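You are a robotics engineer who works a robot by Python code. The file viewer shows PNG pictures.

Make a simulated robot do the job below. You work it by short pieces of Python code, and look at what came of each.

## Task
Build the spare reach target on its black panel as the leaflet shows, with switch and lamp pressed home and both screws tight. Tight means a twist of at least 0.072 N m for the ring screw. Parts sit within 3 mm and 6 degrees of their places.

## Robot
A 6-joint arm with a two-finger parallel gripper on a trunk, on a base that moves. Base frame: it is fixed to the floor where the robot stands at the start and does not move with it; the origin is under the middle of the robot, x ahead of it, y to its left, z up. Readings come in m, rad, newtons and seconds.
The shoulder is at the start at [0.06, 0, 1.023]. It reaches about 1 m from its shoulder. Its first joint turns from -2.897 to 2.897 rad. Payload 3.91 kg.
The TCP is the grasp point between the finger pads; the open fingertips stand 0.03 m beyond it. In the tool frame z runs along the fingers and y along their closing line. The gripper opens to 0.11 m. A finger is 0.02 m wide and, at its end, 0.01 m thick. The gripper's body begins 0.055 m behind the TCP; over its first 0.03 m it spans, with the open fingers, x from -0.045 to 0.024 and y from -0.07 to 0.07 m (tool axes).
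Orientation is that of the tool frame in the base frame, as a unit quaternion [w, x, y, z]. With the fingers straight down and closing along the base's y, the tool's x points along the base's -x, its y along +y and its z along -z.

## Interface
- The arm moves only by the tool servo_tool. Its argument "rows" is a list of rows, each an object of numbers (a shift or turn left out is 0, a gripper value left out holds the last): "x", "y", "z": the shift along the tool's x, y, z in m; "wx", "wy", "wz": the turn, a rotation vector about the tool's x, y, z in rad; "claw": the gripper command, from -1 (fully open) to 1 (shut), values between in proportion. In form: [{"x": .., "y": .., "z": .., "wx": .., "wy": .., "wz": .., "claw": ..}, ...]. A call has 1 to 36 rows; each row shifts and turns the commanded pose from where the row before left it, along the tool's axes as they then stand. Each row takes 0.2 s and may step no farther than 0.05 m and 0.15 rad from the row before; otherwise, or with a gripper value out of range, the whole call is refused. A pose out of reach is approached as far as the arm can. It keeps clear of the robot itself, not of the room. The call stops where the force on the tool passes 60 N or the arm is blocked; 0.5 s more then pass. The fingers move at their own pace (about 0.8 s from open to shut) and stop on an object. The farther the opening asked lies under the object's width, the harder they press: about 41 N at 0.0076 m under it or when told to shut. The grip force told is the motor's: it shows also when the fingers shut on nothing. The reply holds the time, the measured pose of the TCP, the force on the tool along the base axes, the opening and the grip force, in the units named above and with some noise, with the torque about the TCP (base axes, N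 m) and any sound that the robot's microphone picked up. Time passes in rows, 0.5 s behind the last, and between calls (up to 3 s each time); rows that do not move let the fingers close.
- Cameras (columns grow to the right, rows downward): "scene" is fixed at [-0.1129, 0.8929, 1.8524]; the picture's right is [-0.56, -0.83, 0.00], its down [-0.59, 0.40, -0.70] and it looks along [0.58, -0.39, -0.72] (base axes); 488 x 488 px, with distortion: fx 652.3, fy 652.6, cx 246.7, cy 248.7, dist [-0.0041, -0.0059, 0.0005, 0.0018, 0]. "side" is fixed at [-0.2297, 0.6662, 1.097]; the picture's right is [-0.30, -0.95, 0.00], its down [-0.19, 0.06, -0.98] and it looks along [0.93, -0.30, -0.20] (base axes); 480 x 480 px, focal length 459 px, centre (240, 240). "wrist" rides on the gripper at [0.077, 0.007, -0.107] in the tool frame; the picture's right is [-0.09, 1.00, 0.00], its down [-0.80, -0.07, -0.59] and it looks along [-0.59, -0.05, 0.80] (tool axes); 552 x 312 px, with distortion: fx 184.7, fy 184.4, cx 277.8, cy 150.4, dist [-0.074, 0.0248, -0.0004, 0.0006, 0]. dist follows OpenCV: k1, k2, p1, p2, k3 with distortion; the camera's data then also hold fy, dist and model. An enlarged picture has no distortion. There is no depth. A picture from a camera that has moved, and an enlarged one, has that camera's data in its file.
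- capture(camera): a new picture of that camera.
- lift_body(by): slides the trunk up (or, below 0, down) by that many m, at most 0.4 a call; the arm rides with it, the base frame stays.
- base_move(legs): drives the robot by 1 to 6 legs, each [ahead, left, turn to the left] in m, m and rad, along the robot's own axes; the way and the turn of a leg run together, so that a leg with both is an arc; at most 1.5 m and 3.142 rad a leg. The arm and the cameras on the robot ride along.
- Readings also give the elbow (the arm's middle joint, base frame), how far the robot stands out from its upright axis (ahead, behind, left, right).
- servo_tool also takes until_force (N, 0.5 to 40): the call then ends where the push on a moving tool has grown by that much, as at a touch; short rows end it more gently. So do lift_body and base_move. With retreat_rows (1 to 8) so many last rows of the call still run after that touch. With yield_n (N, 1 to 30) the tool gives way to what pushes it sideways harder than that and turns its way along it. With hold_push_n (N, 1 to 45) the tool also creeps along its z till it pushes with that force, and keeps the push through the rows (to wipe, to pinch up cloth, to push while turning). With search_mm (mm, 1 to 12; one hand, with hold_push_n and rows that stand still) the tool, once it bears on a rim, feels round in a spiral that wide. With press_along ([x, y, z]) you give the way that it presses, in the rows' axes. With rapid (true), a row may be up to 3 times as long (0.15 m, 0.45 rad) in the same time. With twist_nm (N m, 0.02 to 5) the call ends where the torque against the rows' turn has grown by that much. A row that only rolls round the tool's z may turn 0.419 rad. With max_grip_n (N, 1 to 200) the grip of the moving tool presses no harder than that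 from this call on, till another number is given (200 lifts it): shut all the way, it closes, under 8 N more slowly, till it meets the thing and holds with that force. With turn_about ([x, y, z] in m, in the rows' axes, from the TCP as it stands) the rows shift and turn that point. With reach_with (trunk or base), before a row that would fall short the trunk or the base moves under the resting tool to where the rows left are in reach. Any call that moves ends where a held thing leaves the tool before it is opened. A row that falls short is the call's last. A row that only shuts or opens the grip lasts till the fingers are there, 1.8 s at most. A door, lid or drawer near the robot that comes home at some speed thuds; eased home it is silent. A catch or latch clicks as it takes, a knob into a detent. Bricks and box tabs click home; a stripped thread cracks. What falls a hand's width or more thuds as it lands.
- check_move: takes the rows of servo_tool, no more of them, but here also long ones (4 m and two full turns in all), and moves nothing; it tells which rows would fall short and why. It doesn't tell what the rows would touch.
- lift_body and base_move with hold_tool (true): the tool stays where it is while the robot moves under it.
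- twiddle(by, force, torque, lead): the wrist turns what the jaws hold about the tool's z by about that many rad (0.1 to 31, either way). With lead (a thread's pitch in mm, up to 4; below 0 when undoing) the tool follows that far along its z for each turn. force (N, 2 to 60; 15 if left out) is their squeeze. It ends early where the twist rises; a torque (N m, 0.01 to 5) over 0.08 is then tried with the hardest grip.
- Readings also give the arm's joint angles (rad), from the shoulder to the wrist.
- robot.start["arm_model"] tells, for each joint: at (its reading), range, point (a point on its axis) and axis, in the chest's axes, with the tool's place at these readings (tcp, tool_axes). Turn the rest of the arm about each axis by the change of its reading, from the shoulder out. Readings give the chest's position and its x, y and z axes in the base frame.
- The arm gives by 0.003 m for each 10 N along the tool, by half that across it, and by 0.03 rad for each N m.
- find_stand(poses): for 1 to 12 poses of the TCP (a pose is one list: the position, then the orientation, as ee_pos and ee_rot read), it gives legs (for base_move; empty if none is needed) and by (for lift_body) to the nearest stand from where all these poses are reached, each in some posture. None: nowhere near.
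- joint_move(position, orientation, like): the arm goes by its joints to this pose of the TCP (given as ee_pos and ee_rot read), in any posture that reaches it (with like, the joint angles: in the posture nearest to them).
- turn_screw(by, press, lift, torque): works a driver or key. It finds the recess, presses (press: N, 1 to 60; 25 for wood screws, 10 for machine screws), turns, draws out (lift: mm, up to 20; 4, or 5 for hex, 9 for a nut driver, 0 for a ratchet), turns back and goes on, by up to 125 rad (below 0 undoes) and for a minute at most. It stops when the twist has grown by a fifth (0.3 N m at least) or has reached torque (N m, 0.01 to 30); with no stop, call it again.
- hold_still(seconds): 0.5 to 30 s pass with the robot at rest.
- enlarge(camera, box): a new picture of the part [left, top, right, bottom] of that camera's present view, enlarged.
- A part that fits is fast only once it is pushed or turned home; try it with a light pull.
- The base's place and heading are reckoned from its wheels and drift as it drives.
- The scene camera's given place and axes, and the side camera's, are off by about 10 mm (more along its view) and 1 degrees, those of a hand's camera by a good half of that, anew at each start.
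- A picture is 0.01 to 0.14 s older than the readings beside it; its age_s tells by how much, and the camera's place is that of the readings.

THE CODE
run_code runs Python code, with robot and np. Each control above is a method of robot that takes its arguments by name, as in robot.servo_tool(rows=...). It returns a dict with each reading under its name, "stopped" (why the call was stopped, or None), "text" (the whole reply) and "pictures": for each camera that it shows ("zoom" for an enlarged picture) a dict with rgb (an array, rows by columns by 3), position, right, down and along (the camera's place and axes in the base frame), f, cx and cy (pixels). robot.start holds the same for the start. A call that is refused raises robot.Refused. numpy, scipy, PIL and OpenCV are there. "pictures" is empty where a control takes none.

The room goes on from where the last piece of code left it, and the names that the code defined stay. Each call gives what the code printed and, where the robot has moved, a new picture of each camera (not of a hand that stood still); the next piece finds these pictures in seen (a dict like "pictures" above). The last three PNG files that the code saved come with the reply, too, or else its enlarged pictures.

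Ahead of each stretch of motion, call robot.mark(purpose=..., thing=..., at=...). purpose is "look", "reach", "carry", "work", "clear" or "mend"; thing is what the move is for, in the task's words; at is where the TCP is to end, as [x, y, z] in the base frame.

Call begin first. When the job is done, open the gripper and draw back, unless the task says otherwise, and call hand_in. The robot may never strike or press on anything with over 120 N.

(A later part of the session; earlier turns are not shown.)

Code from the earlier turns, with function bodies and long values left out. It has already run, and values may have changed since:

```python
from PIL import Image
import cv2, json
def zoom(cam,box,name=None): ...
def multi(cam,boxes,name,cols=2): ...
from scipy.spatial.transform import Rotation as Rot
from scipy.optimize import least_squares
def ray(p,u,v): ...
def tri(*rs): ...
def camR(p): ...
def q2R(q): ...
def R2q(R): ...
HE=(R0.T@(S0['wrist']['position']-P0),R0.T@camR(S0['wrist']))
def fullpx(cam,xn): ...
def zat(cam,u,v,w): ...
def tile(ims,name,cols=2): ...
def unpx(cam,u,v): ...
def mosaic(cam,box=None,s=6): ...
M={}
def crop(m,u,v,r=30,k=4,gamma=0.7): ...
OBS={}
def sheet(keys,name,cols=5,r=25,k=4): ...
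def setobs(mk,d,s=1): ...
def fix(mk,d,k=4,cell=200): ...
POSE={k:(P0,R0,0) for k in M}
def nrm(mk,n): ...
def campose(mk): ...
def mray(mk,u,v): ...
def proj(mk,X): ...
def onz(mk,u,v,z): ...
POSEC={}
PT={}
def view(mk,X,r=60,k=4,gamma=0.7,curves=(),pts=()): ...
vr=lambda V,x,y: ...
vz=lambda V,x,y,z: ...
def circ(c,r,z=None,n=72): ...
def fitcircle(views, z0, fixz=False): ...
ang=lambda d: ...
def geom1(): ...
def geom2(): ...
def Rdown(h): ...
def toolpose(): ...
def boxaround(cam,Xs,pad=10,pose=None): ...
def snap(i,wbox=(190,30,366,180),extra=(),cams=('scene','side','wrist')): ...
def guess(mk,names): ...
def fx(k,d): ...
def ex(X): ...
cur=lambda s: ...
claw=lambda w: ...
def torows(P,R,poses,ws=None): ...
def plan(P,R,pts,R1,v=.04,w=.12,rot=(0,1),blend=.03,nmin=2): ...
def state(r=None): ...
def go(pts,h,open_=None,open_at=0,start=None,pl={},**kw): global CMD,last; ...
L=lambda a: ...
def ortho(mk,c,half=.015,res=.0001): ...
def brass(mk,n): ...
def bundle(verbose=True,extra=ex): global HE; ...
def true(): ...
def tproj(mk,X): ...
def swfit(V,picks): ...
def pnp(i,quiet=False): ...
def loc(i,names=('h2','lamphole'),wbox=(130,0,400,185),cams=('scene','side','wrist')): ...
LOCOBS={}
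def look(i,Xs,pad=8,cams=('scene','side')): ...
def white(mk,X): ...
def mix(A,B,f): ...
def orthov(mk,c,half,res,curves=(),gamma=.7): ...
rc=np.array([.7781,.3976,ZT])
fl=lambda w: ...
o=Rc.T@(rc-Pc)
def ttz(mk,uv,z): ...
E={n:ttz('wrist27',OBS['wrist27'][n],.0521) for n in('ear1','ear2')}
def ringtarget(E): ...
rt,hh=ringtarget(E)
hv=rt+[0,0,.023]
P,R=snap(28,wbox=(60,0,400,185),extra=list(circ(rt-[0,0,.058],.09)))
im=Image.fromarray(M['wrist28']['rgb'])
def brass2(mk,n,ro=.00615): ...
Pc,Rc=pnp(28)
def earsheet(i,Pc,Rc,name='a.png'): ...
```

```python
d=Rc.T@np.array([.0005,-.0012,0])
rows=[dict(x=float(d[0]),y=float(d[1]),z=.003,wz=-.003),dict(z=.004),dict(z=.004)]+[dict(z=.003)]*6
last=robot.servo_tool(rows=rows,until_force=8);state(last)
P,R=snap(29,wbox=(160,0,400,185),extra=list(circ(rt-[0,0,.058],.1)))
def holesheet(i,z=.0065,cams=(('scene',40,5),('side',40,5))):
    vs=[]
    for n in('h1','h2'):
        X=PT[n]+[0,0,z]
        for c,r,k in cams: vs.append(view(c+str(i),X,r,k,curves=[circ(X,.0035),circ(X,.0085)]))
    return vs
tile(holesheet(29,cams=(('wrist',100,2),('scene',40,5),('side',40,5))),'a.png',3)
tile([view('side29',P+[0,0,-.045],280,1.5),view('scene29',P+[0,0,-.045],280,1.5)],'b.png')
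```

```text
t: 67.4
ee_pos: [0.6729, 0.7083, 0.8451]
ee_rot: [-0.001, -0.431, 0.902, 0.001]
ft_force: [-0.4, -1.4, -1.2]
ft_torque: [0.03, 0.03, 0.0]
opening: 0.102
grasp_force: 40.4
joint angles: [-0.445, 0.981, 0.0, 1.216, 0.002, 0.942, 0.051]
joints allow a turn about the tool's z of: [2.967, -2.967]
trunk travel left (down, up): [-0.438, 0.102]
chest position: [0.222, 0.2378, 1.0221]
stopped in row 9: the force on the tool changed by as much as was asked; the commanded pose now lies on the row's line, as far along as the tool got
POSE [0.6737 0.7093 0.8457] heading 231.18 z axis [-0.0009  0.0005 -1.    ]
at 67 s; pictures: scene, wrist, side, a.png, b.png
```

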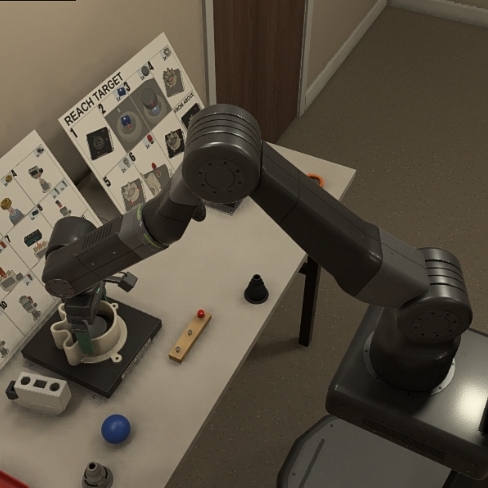

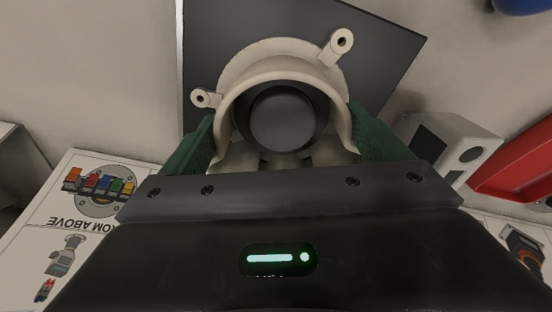

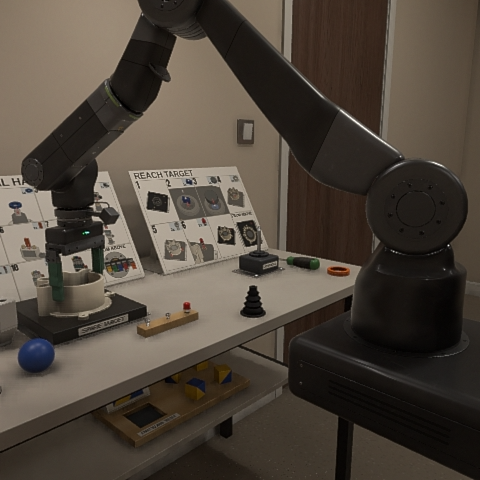

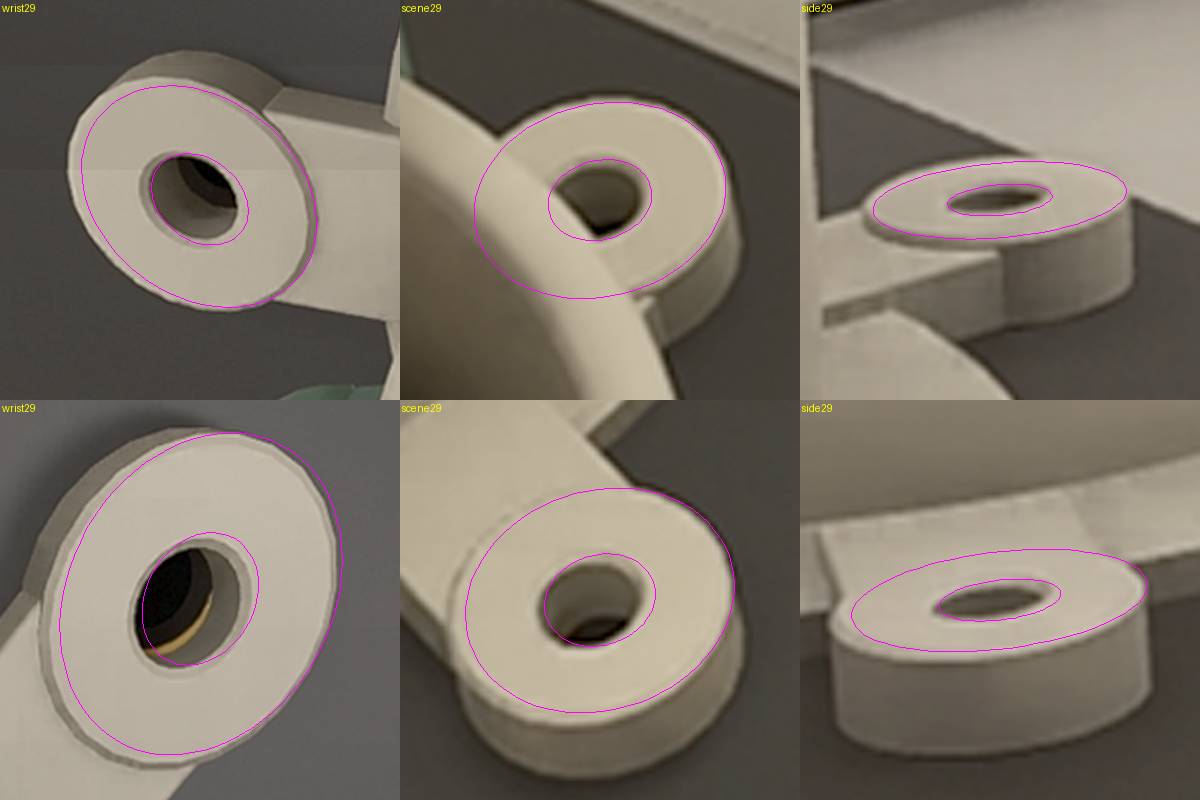

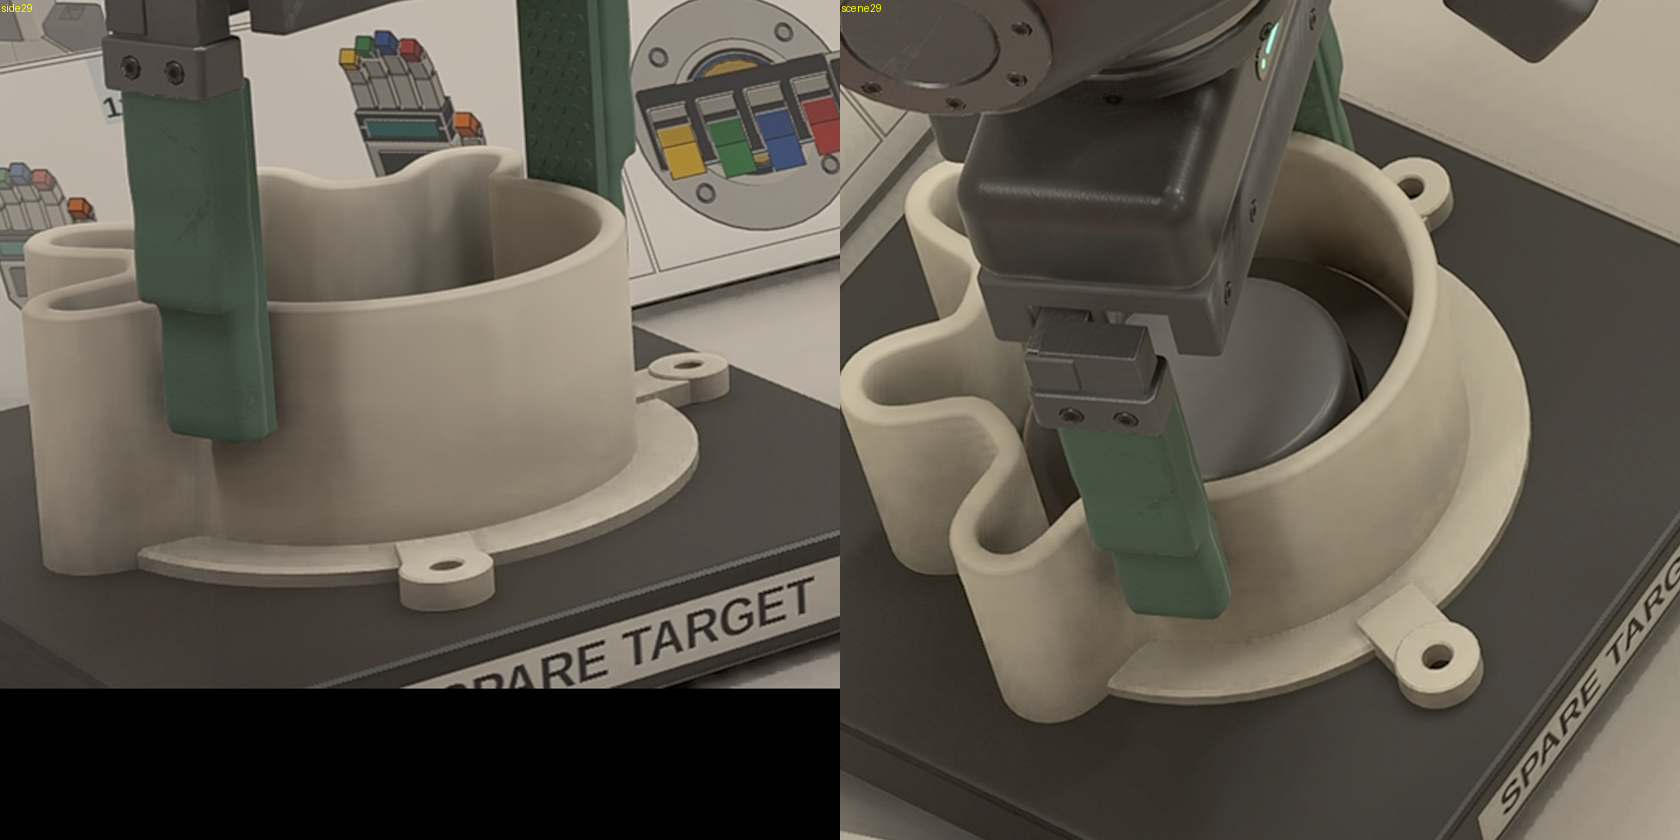

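```python
d=R.T@np.array([0,-.0005,0])
robot.mark(purpose='clear',thing='ring',at=L(rt+[0,0,.05]))
last=robot.servo_tool(rows=[dict(x=float(d[0]),y=float(d[1]),z=.0008),{'claw':-1}]);state(last)
if 'heard' not in last['text']:
    S=(np.array([.6732,.7094,.8452]),Rdown(231.25))
    sg=np.r_[PT['s2'][:2],.7825+.0003+.03]
    robot.mark(purpose='reach',thing='first ring screw',at=L(sg))
    go([S[0]+[0,0,.062],np.r_[sg[:2],.89],sg+[0,0,.014]],233,open_=.02,open_at=5,start=S,pl=dict(v=.035,blend=.025))
    P,R=snap(30,wbox=(100,20,400,185),extra=list(circ(rt-[0,0,.058],.1)))
    im=Image.fromarray(M['wrist30']['rgb']);im.resize((im.width//2,im.height//2),Image.LANCZOS).save('a.png')
    tile(holesheet(30),'b.png',4)
    guess('wrist30',['s1','s2']);guess('side30',['led','g1','g4']);guess('scene30',['led'])
    sheet([(k,n) for k in('wrist30','side30','scene30') for n in OBS[k]],'c.png',r=50,k=4,cols=3)
```

```text
t: 68.3
ee_pos: [0.6739, 0.709, 0.8448]
ee_rot: [-0.002, -0.432, 0.902, 0.0]
ft_force: [0.1, 0.5, 0.2]
ft_torque: [0.0, -0.03, -0.01]
opening: 0.11
grasp_force: 0.1
joint angles: [-0.445, 0.984, 0.0, 1.215, 0.002, 0.942, 0.049]
joints allow a turn about the tool's z of: [2.967, -2.967]
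trunk travel left (down, up): [-0.438, 0.102]
chest position: [0.2221, 0.2379, 1.0222]
POSE [0.675  0.7094 0.8447] heading 231.19 z axis [-0.0029  0.0006 -1.    ]
t: 70.7
ee_pos: [0.563, 0.5909, 0.8245]
ee_rot: [0.0, -0.446, 0.895, -0.001]
ft_force: [0.3, 0.2, -0.2]
ft_torque: [0.0, 0.01, -0.04]
opening: 0.0201
grasp_force: 0.1
joint angles: [-0.496, 0.798, 0.0, 1.761, -0.005, 0.585, 0.077]
joints allow a turn about the tool's z of: [2.967, -2.967]
trunk travel left (down, up): [-0.438, 0.102]
chest position: [0.2218, 0.2376, 1.0222]
POSE [0.5628 0.592  0.8265] heading 232.98 z axis [ 0.0018 -0.0027 -1.    ]
rows 10 err mm [ 0.6984 -0.2593 -0.261 ] deg [-0.1547 -0.1058 -0.019 ]
at 71 s; pictures: scene, wrist, side, a.png, b.png, c.png
```

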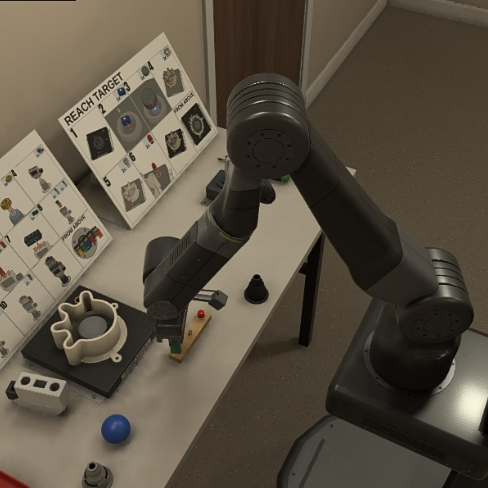

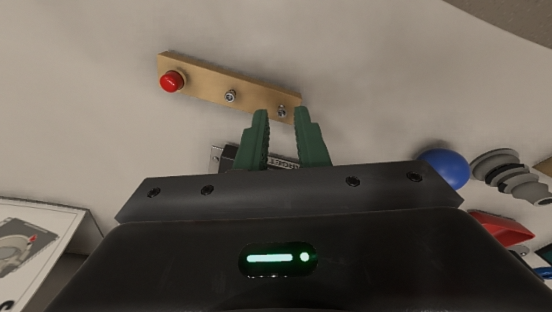

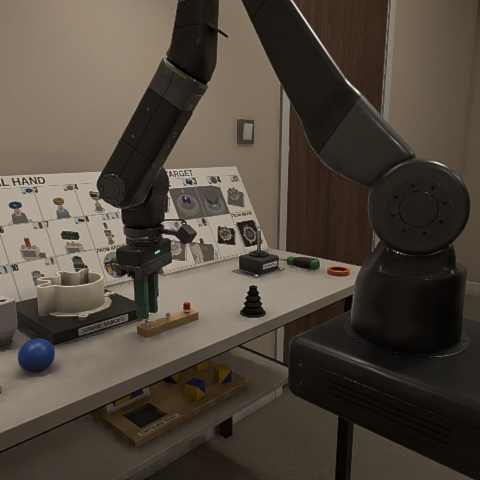

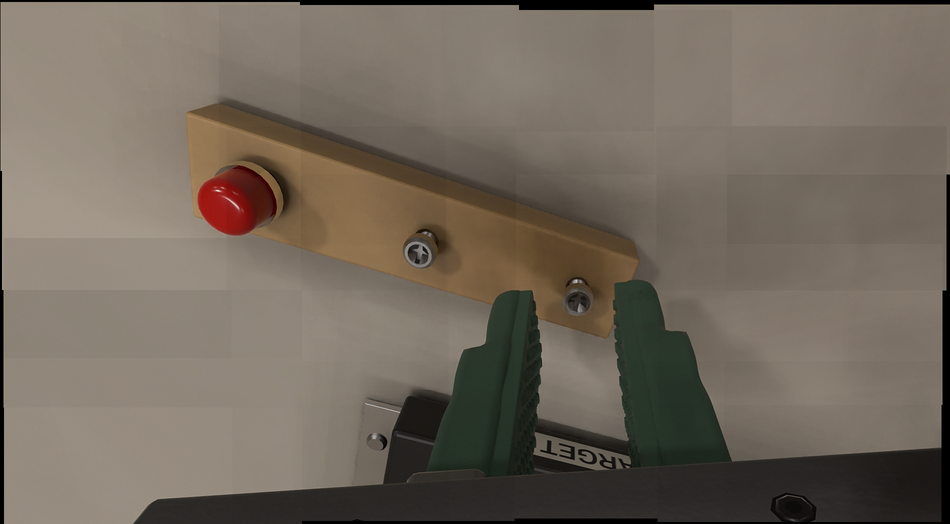

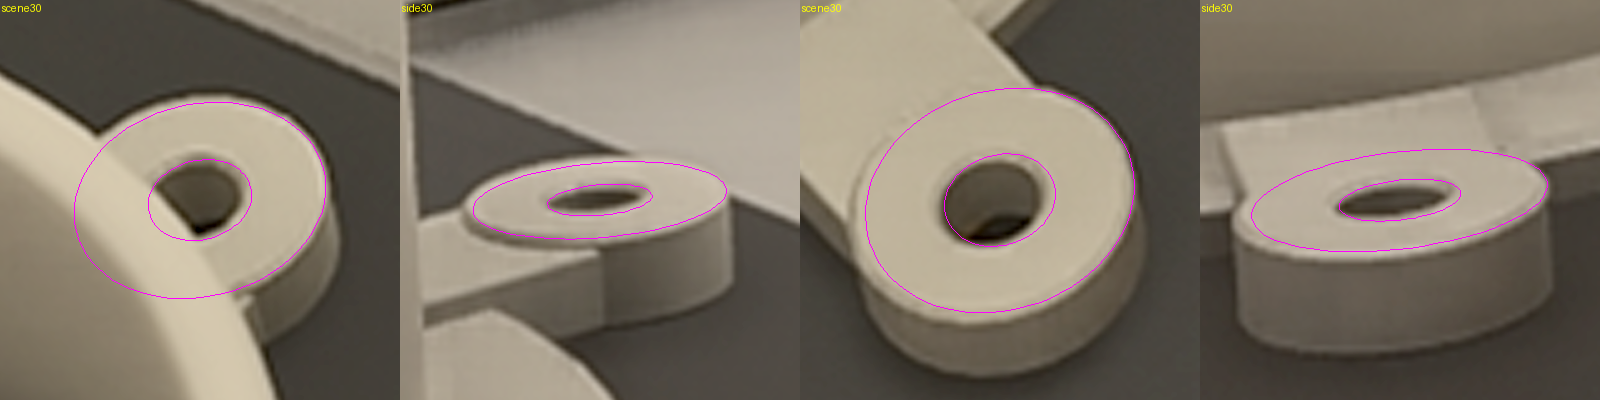

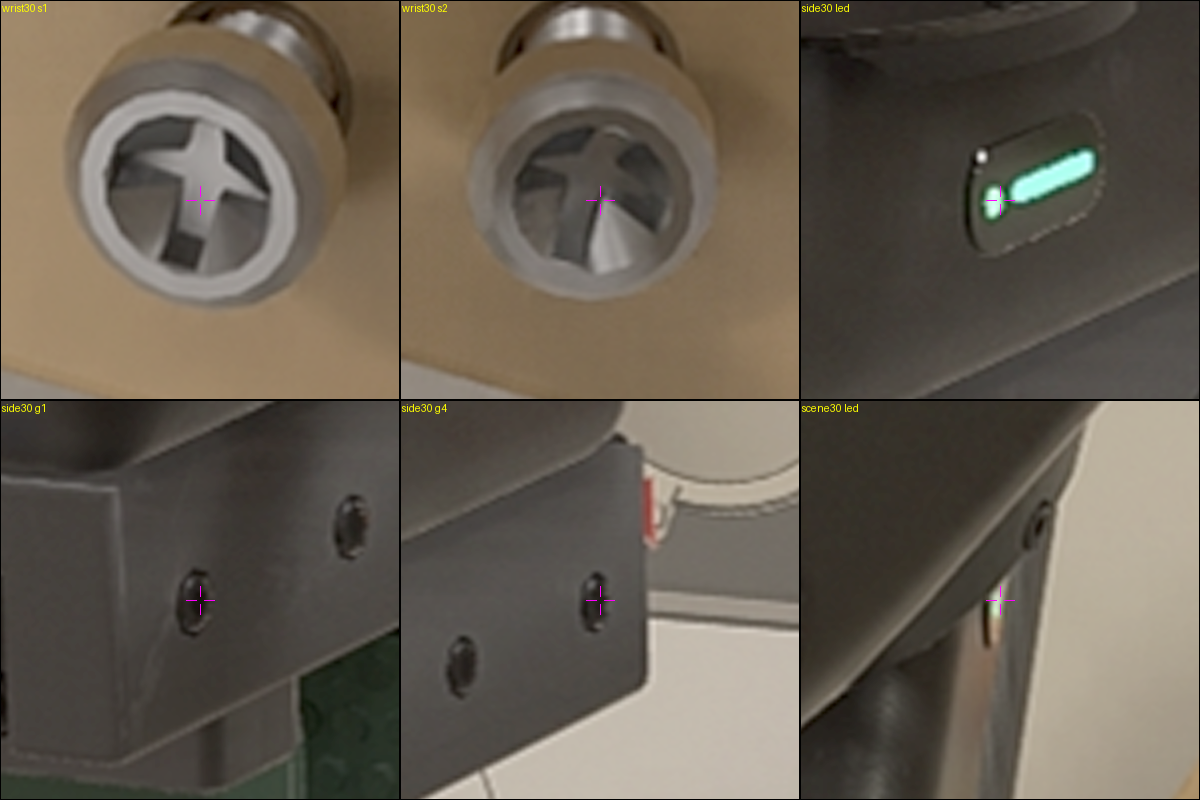

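```python
fix('wrist30',dict(s1=(190,194),s2=(594,190)),k=4,cell=400);fix('side30',dict(led=(993,202),g1=(194,602),g4=(595,602)),k=4,cell=400);OBS.pop('scene30')
def pnp(i):
    mk='wrist%s'%i;P,R,_=POSE[mk];ob=[(c+str(i),n) for c in('wrist','side','scene') for n in OBS.get(c+str(i),{}) if n in PT]
    def f(x):
        Pp,Rp=P+x[:3],Rot.from_rotvec(x[3:]).as_matrix()@R
        return np.r_[np.ravel([(tproj(k,Rp.T@(PT[n]-Pp))-OBS[k][n]) if k==mk else 2*(proj(k,Pp+Rp@PT[n])-OBS[k][n]) for k,n in ob]),x/np.array([.0015]*3+[.002]*3)]
    s=least_squares(f,np.zeros(6),x_scale=.001);Pp,Rp=P+s.x[:3],Rot.from_rotvec(s.x[3:]).as_matrix()@R
    for c in('wrist','side','scene'):
        POSEC[c+str(i)]=(Pp,Rp,1)
        if c+str(i) in OBS: LOCOBS[c+str(i)]=OBS.pop(c+str(i))
    print('PnP',Pp,'heading %.2f'%(ang(Rp[:,0])%360),'z',Rp[:,2],'corr',(s.x*1e3).round(2),'res',s.fun[:-6].round(1));return Pp,Rp
def autoled(mk):
    P,R,_=POSE[mk];u,v=proj(mk,P+R@PT['led']);a=crop(M[mk],u,v,30,4,1).astype(float)
    m=((a[...,1]>190)&(a[...,1]-a[...,0]>15)).astype(np.uint8);n,lab,st,ce=cv2.connectedComponentsWithStats(m)
    c=[(np.linalg.norm(ce[j]-120),j) for j in range(1,n) if 60<st[j,4]<1300]
    if c and min(c)[0]<35: OBS.setdefault(mk,{})['led']=np.array([u,v])+(ce[min(c)[1]]-120)/4
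    else: print('no led',mk)
def match(mk,n,ref,half=.0042):
    # find the flat feature n in mk by comparing level views with an earlier, located picture
    a,T=ortho(mk,PT[n],half+.004,.00005);b,_=ortho(ref,PT[n],half,.00005)
    sc=cv2.matchTemplate(a,b,cv2.TM_CCOEFF_NORMED);y,x=np.unravel_index(sc.argmax(),sc.shape);X=T(x+len(b)/2,y+len(b)/2)
    print(mk,n,'score %.2f'%sc.max(),(X-PT[n])*1e3);OBS.setdefault(mk,{})[n]=proj(mk,X)
Pc,Rc=pnp(30);d=Rc.T@(PT['s2']-Pc);print('screw top in tool',d)
dz=d[2]-.0258
last=robot.servo_tool(rows=[dict(x=float(d[0]*.9),y=float(d[1]*.9),z=float(dz*.3)),dict(z=float(dz*.4)),dict(z=float(dz*.2)),dict(z=float(dz*.1))]);state(last)
P,R=snap(31,wbox=(190,60,366,160),cams=('wrist','side'))
autoled('side31');match('wrist31','s1','wrist30',.005);match('wrist31','s2','wrist30',.005)
sheet([(k,n) for k in('wrist31','side31') for n in OBS[k]],'c.png',r=50,k=4,cols=3)
Pc,Rc=pnp(31);print('screw top in tool',Rc.T@(PT['s2']-Pc))
tile([view('side31',PT['s2'],70,5),view('wrist31',PT['s2'],140,2.5)],'a.png')
```

```text
PnP [0.5628 0.5924 0.8264] heading 232.95 z [ 0.0017 -0.0026 -1.    ] corr [ 0.07  0.42 -0.14  0.06  0.11 -0.56] res [ 0.1 -0.5 -0.1  0.6  0.5 -0.  -0.3 -0.  -0.2 -0. ]
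screw top in tool [0.0006 0.0006 0.0395]
t: 72.4
ee_pos: [0.563, 0.5899, 0.812]
ee_rot: [0.0, -0.446, 0.895, -0.001]
ft_force: [-0.8, 0.6, 0.1]
ft_torque: [-0.01, 0.02, 0.03]
opening: 0.0201
grasp_force: 0.0
joint angles: [-0.494, 0.827, 0.0, 1.763, -0.005, 0.552, 0.075]
joints allow a turn about the tool's z of: [2.967, -2.967]
trunk travel left (down, up): [-0.438, 0.102]
chest position: [0.2217, 0.2376, 1.0222]
POSE [0.5647 0.5907 0.813 ] heading 232.91 z axis [ 0.0008 -0.0019 -1.    ]
wrist31 s1 score 0.96 [ 1.75 -0.55  0.  ]
wrist31 s2 score 0.83 [ 1.85 -0.7   0.  ]
PnP [0.5629 0.5913 0.813 ] heading 232.92 z [ 0.0014 -0.001  -1.    ] corr [-1.81  0.58 -0.04  0.91 -0.62  0.26] res [-0.6  0.   0.8  0.4 -0.3 -0.4]
screw top in tool [-0.0003  0.0013  0.0261]
at 72 s; pictures: scene, wrist, side, c.png, a.png
```

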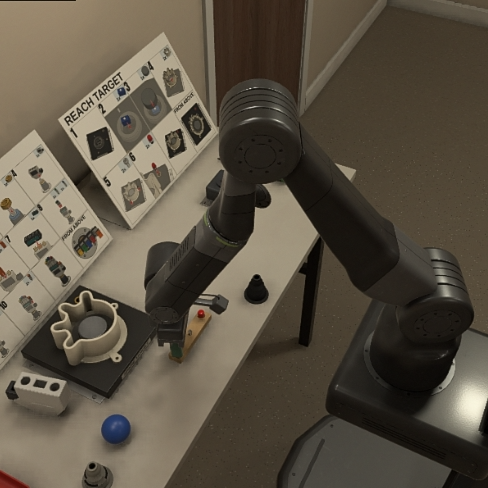

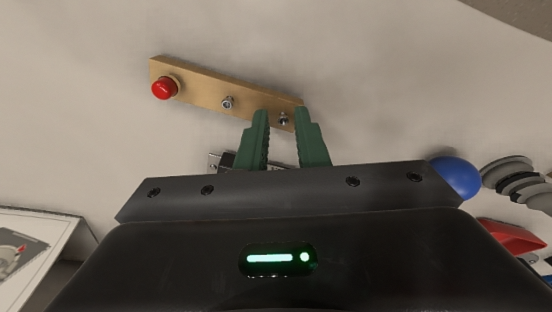

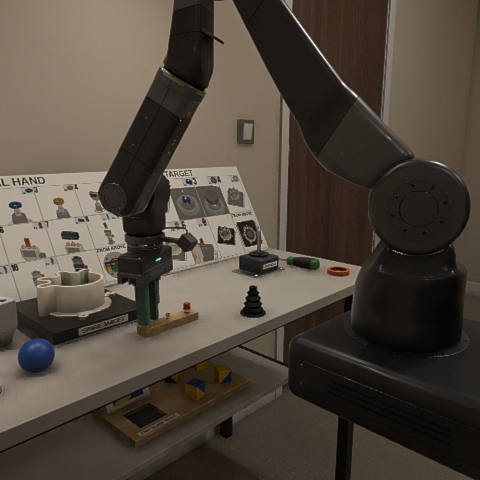

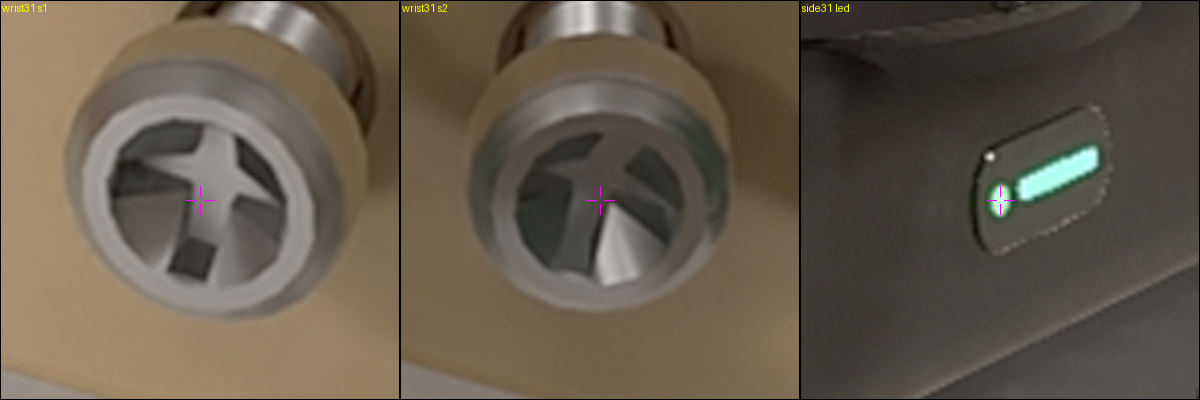

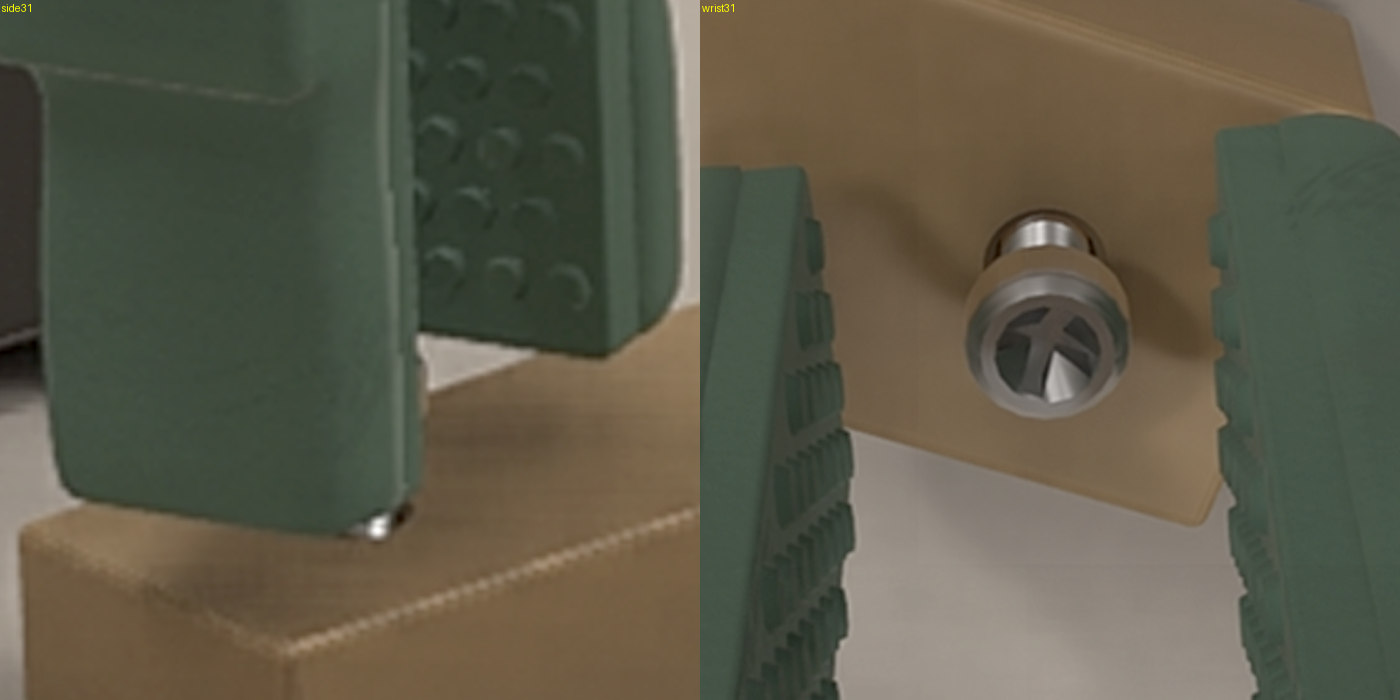

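```python
last=robot.servo_tool(rows=[dict(x=-.0002,y=.0011,z=.0005),{},{'claw':1}],max_grip_n=25);state(last)
P,R=snap(32,wbox=(190,60,366,160),cams=('wrist','side'))
autoled('side32');match('wrist32','s1','wrist31',.005);match('wrist32','s2','wrist31',.004)
uv=OBS['wrist32'].pop('s2')
Pc,Rc=pnp(32);d=Rc.T@(PT['s2']-Pc);print('screw top was',d,'now',ttz('wrist32',uv,d[2]))
tile([view('side32',PT['s2'],70,5),view('wrist32',PT['s2'],140,2.5)],'a.png')
```

```text
t: 73.8
ee_pos: [0.5619, 0.5911, 0.8127]
ee_rot: [-0.001, -0.446, 0.895, -0.003]
ft_force: [0.2, -0.8, 0.8]
mean force: [0.03, 0.04, 0.18]
ft_torque: [-0.05, 0.02, 0.0]
opening: 0.0077
grasp_force: 26.3
joint angles: [-0.497, 0.829, 0.0, 1.761, -0.007, 0.555, 0.079]
joints allow a turn about the tool's z of: [2.967, -2.967]
trunk travel left (down, up): [-0.438, 0.102]
chest position: [0.2216, 0.2375, 1.0222]
POSE [0.5614 0.5916 0.8122] heading 233.01 z axis [ 0.0001 -0.0059 -1.    ]
wrist32 s1 score 0.99 [-0.55 -0.7   0.  ]
wrist32 s2 score 0.85 [-0.7 -0.6  0. ]
PnP [0.5618 0.5922 0.8123] heading 233.02 z [ 0.0003 -0.0055 -1.    ] corr [ 0.45  0.65  0.17  0.37 -0.13  0.21] res [ 0.1  0.1 -0.1 -0. ]
screw top was [-0.0003 -0.0001  0.0255] now [-0.0003  0.0001  0.0255]
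at 74 s; pictures: scene, wrist, side, a.png
```

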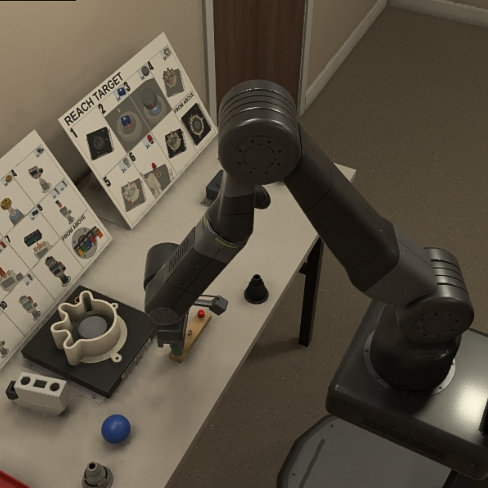

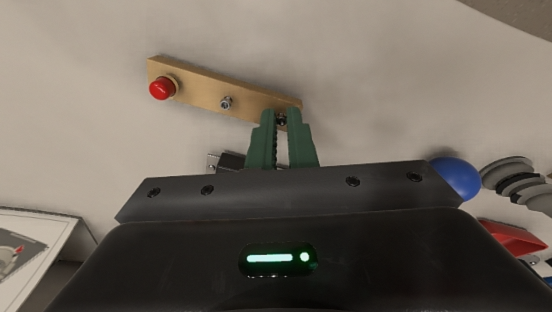

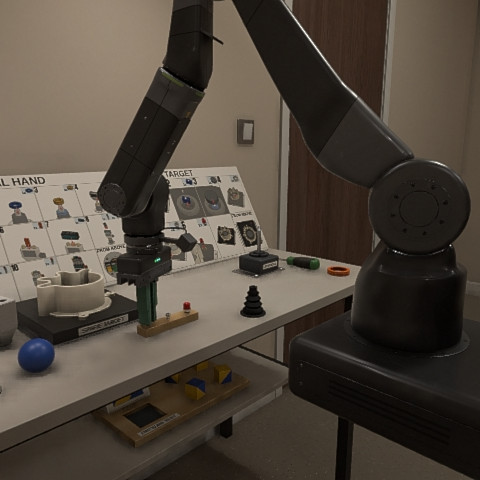

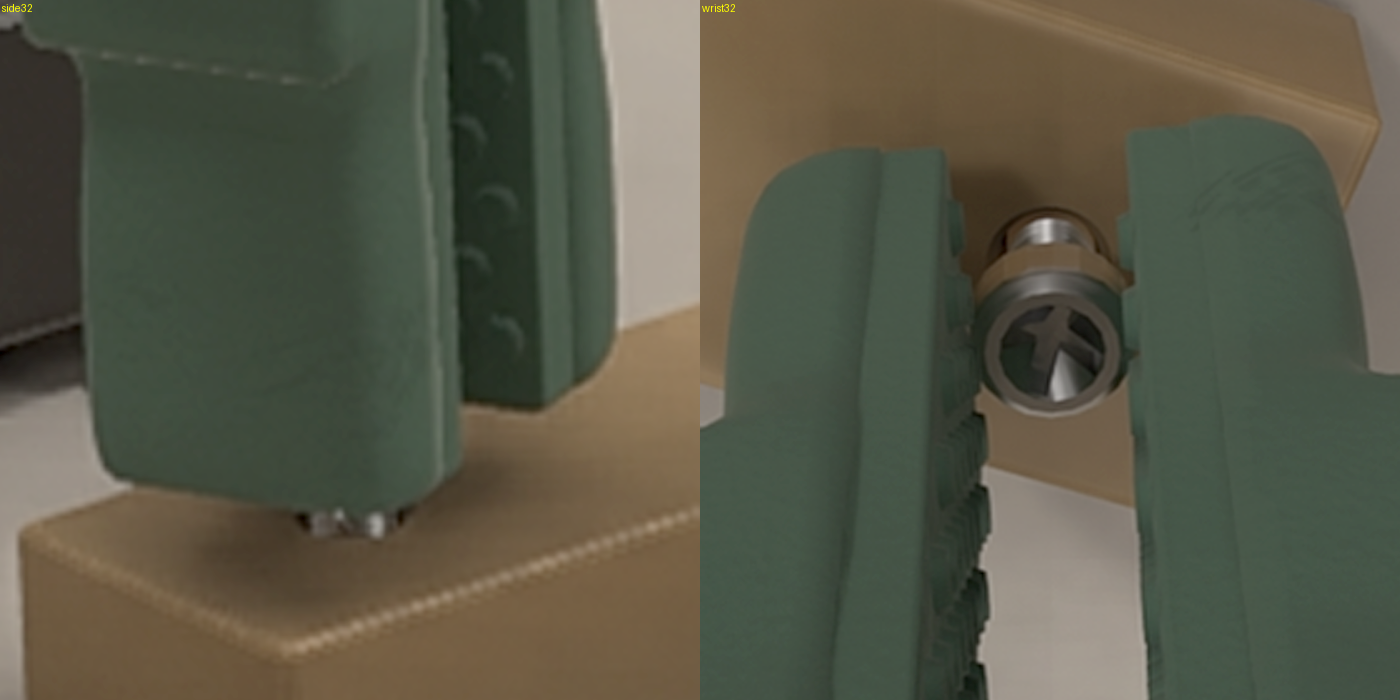

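```python
hv=PT['h2']+[0,0,.0065+.03+.023]
robot.mark(purpose='carry',thing='first ring screw',at=L(PT['h2']+[0,0,.042]))
Rh=Rdown(233)
ps=[(Pc+[0,0,z],Rh) for z in(.003,.009,.018)]+plan(Pc+[0,0,.018],Rh,[Pc+[0,0,.046],hv+[0,0,.012],hv],Rh,v=.03,blend=.02)
last=robot.servo_tool(rows=torows(Pc,Rh,ps));CMD=ps[-1];state(last)
P,R=snap(33,wbox=(100,20,420,185))
autoled('side33');autoled('scene33')
im=Image.fromarray(M['wrist33']['rgb']);im.resize((im.width//2,im.height//2),Image.LANCZOS).save('a.png')
c0=PT['h2']+[0,0,.018]
Va=view('side33',c0,60,5);Vb=view('scene33',c0,60,5);Vw=view('wrist33',c0,120,2.5);tile([Va,Vb,Vw],'b.png',3)
sheet([(k,n) for k in('scene33','side33') for n in OBS.get(k,{})],'c.png',r=50,k=4,cols=2)
```

```text
t: 76.3
ee_pos: [0.601, 0.7012, 0.8451]
ee_rot: [-0.002, -0.446, 0.895, 0.0]
ft_force: [0.2, 0.6, 0.3]
ft_torque: [-0.02, -0.07, -0.01]
opening: 0.0077
grasp_force: 26.9
joint angles: [-0.543, 0.899, 0.0, 1.401, 0.005, 0.841, 0.115]
joints allow a turn about the tool's z of: [2.793, -3.142]
trunk travel left (down, up): [-0.438, 0.102]
chest position: [0.2218, 0.2378, 1.0222]
POSE [0.6028 0.7022 0.847 ] heading 232.91 z axis [-0.0026  0.0004 -1.    ]
at 76 s; pictures: scene, wrist, side, a.png, b.png, c.png
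```

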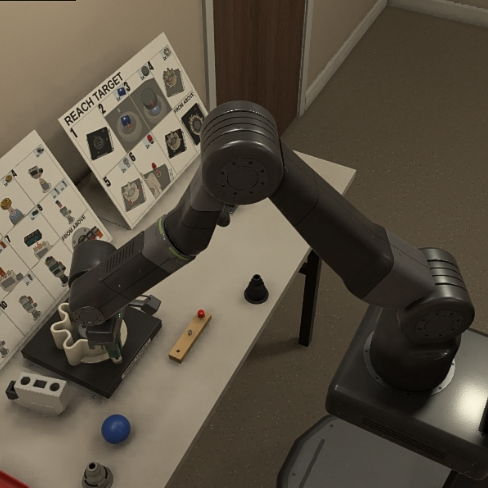

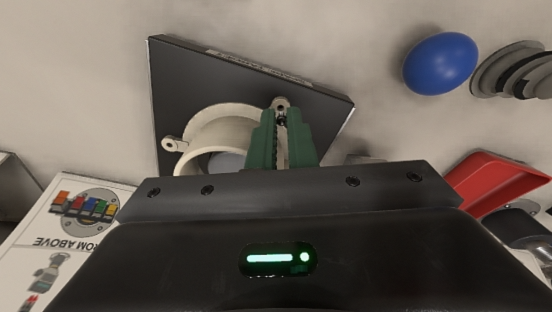

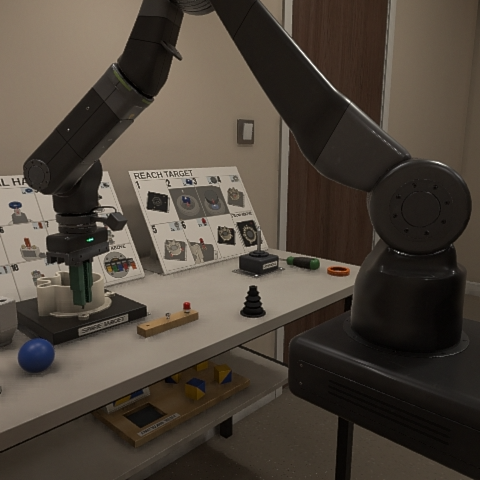

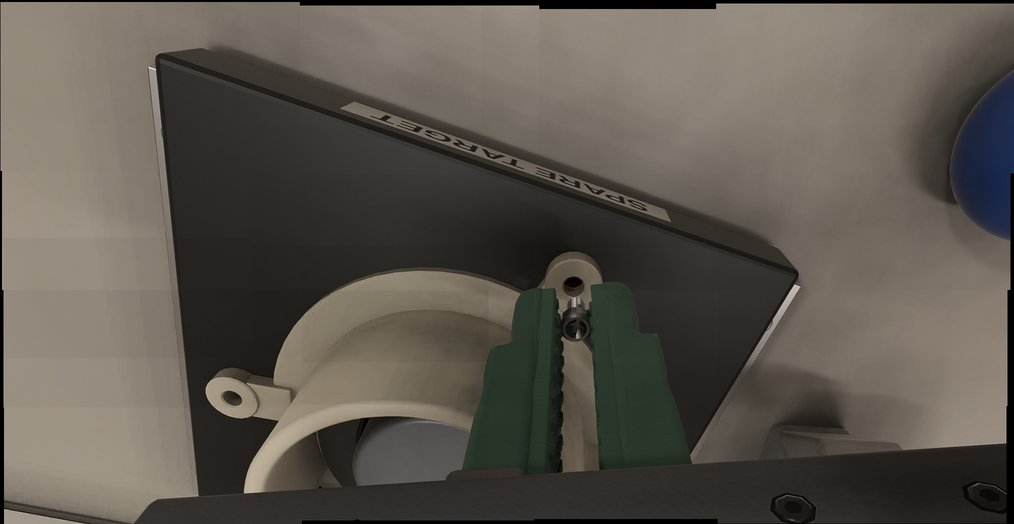

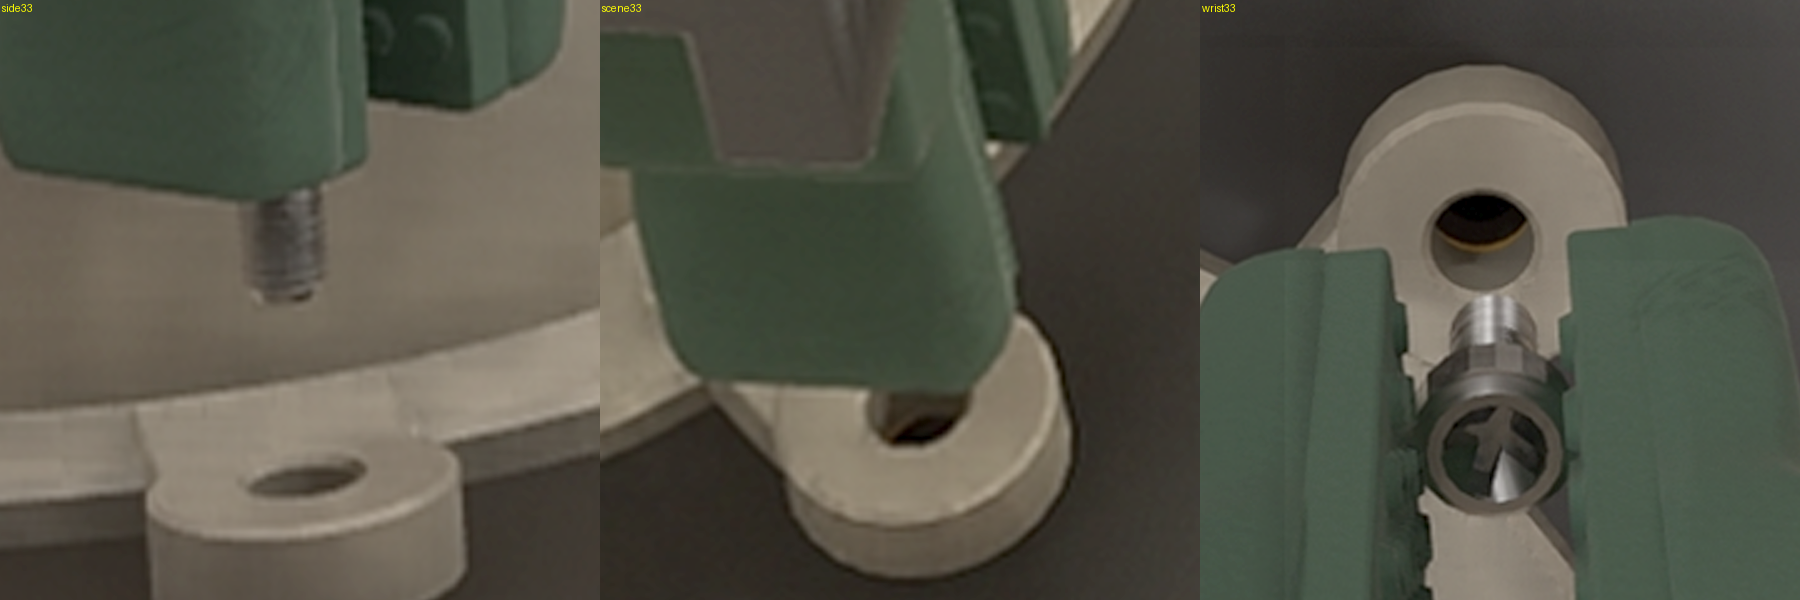

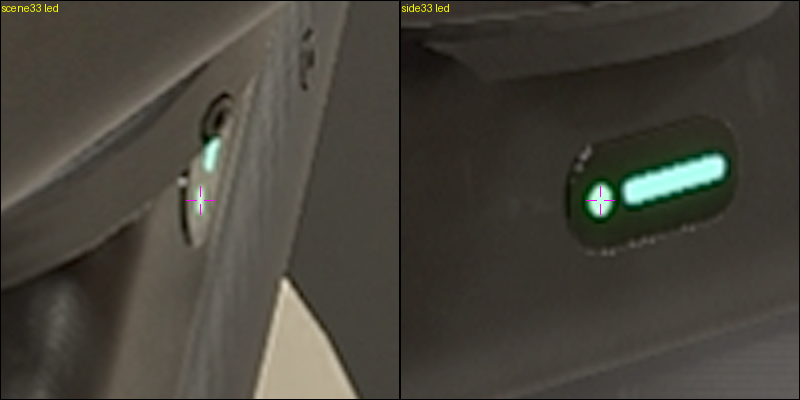

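```python
OBS.pop('scene33')
hs=holesheet(30)
PT['e1']=tri(vr(hs[0],197,196),vr(hs[1],197,199))[0];PT['e2']=tri(vr(hs[2],192,202),vr(hs[3],192,202))[0]
print('ears off holes',(PT['e1']-PT['h1'])*1e3,(PT['e2']-PT['h2'])*1e3)
OBS['wrist33']={'e2':np.array(Vw['px'](1482-1200,241)),'e1':np.array([231.7*2+.5,397.7*2+.5]),'lab1':np.array([339.5*2+.5,109*2+.5]),'lab2':np.array([670.5*2+.5,222*2+.5])}
sheet([('wrist33',n) for n in OBS['wrist33']],'c.png',r=37.5,k=4,cols=4)
Pc,Rc=pnp(33)
print('ear hole in tool',Rc.T@(PT['e2']-Pc),'thread',Rc.T@(PT['h2']-Pc))
print('tip',tri(vr(Va,287,291),(Pc+Rc@[-.0003,0,0],Rc[:,2])),Rc.T@(tri(vr(Va,287,291),(Pc+Rc@[-.0003,0,0],Rc[:,2]))[0]-Pc))
print('head',ttz('wrist33',Vw['px'](1496-1200,453),.0255))
```

```text
ears off holes [0.4124 0.1059 6.486 ] [0.2584 0.4689 6.3304]
PnP [0.6011 0.7024 0.8467] heading 233.03 z [-0.0019 -0.0012 -1.    ] corr [-1.71  0.14 -0.32 -1.52 -0.7   2.11] res [-1.3  1.4 -0.3 -0.6 -1.4  1.2  3.  -1.7  0.1 -1. ]
ear hole in tool [-0.001  -0.0008  0.0536] thread [-0.0005 -0.0008  0.06  ]
tip (array([0.6012, 0.7027, 0.8056]), [0.0002, 0.0002]) [-0.0004  0.0001  0.041 ]
head [-0.0005  0.0001  0.0255]
at 76 s; pictures: c.png
```

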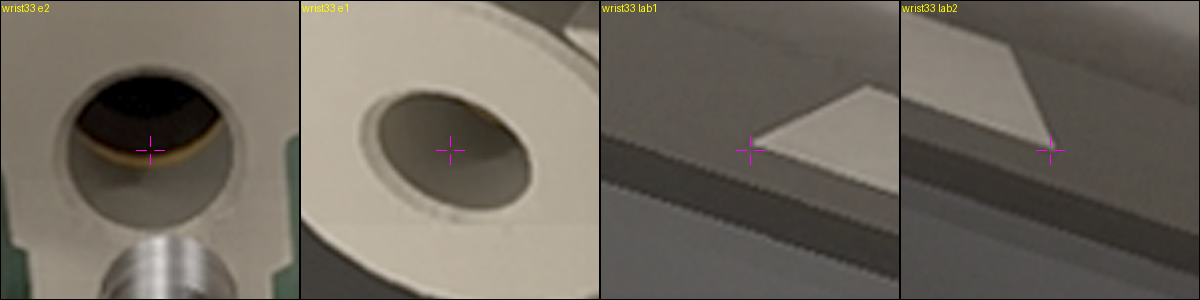

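```python
last=robot.servo_tool(rows=[dict(x=-.0003,y=-.0007,z=.003),dict(z=.004),dict(z=.002),dict(z=.001)]);state(last)
def locear(i,ref,names=('e1',),wbox=(130,60,366,165),led=True):
    snap(i,wbox=wbox)
    if led: autoled('side%s'%i)
    for n in names: match('wrist%s'%i,n,ref,.008)
    return pnp(i)
Pc,Rc=locear(34,'wrist33')
tip=np.array([-.0004,.0001,.041]);print('ear hole from tip',Rc.T@(PT['e2']-Pc)-tip,'thread',Rc.T@(PT['h2']-Pc)-tip)
def show(i,n,dz=.012,name='b.png'):
    c0=PT[n]+[0,0,dz];vs=[view('side%s'%i,c0,60,4),view('scene%s'%i,c0,60,4),view('wrist%s'%i,c0,120,2)];tile(vs,name,3);return vs
show(34,'h2')
```

```text
t: 77.4
ee_pos: [0.6031, 0.7005, 0.8361]
ee_rot: [-0.002, -0.446, 0.895, 0.0]
ft_force: [0.1, 0.4, -0.5]
ft_torque: [0.0, 0.01, 0.0]
opening: 0.0077
grasp_force: 26.8
joint angles: [-0.541, 0.92, 0.0, 1.4, 0.005, 0.824, 0.113]
joints allow a turn about the tool's z of: [2.793, -3.142]
trunk travel left (down, up): [-0.438, 0.102]
chest position: [0.2218, 0.2379, 1.0222]
POSE [0.6029 0.7027 0.8362] heading 232.96 z axis [-0.0047 -0.0001 -1.    ]
wrist34 e1 score 0.99 [-0.7  0.   0. ]
PnP [0.6033 0.7027 0.8364] heading 232.96 z [-0.0045 -0.0002 -1.    ] corr [ 0.37 -0.01  0.28 -0.06 -0.13  0.01] res [-0.  0.  0. -0.]
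ear hole from tip [0.001  0.0006 0.0024] thread [0.0015 0.0005 0.0087]
at 77 s; pictures: scene, wrist, side, b.png
```

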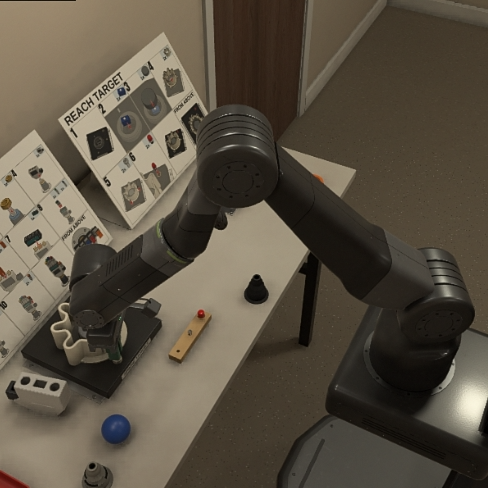

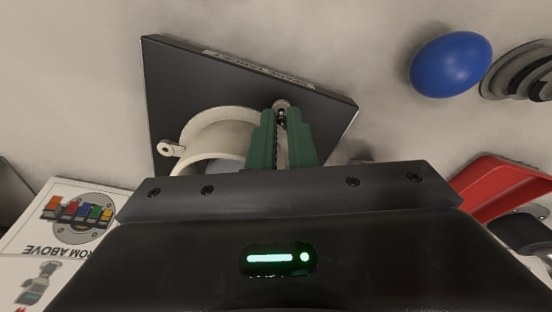

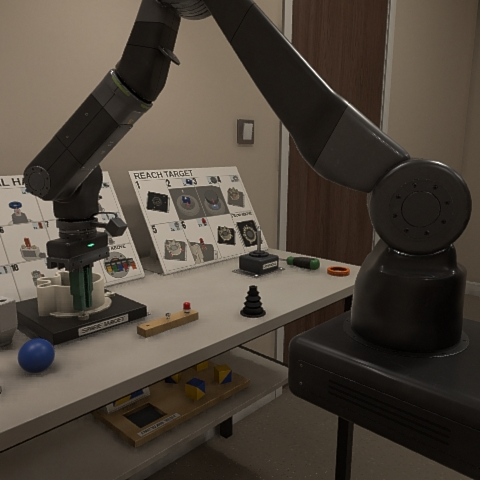

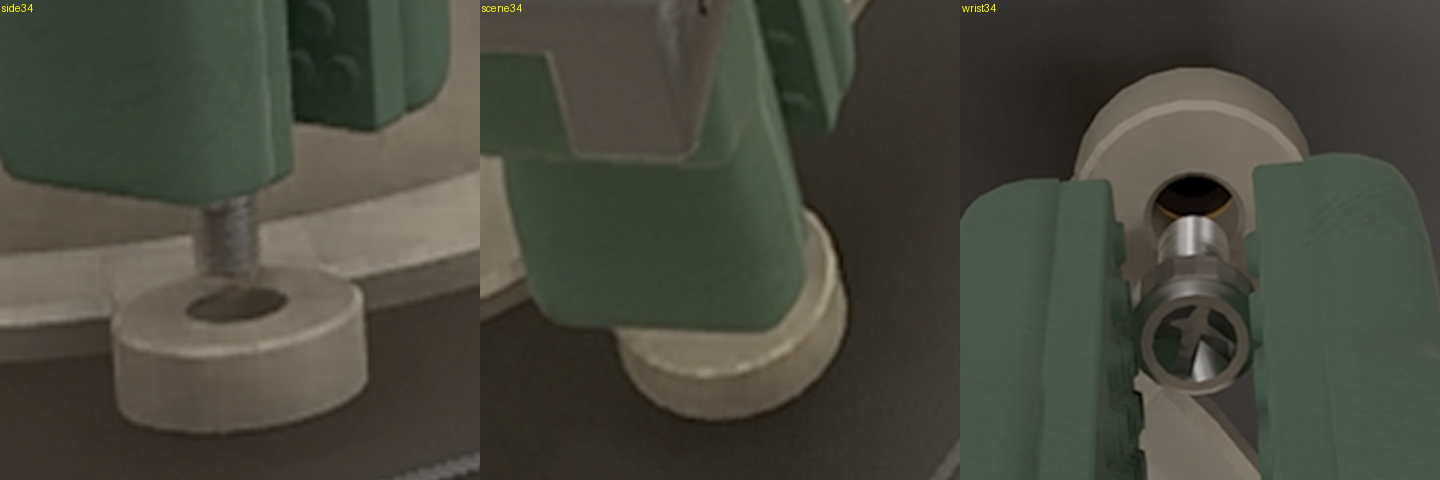

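```python
last=robot.servo_tool(rows=[dict(x=.0009,y=.0004,z=.0006),dict(z=.001)]+[dict(z=.0015)]*7,until_force=4);state(last)
Pc,Rc=locear(35,'wrist33')
print('ear hole from tip',Rc.T@(PT['e2']-Pc)-tip,'thread',Rc.T@(PT['h2']-Pc)-tip)
show(35,'h2')
```

```text
t: 79.8
ee_pos: [0.6015, 0.7002, 0.8265]
ee_rot: [-0.002, -0.446, 0.895, 0.0]
ft_force: [1.4, -0.7, 0.0]
ft_torque: [-0.01, -0.02, 0.02]
opening: 0.0077
grasp_force: 26.3
joint angles: [-0.543, 0.934, 0.0, 1.405, 0.005, 0.803, 0.115]
joints allow a turn about the tool's z of: [2.793, -3.142]
trunk travel left (down, up): [-0.438, 0.102]
chest position: [0.2219, 0.2378, 1.0222]
stopped in row 9: the force on the tool changed by as much as was asked; the commanded pose now lies on the row's line, as far along as the tool got
POSE [0.6014 0.701  0.8277] heading 232.88 z axis [-0.0042  0.001  -1.    ]
wrist35 e1 score 0.99 [-0.25 -0.75  0.  ]
PnP [0.6022 0.7017 0.8272] heading 232.89 z [-0.0037  0.0009 -1.    ] corr [ 0.76  0.73 -0.56 -0.06 -0.51  0.21] res [-0.   0.1  0.  -0.1]
ear hole from tip [-0.0004  0.0004 -0.0069] thread [ 0.0001  0.0003 -0.0005]
at 80 s; pictures: scene, wrist, side, b.png
```

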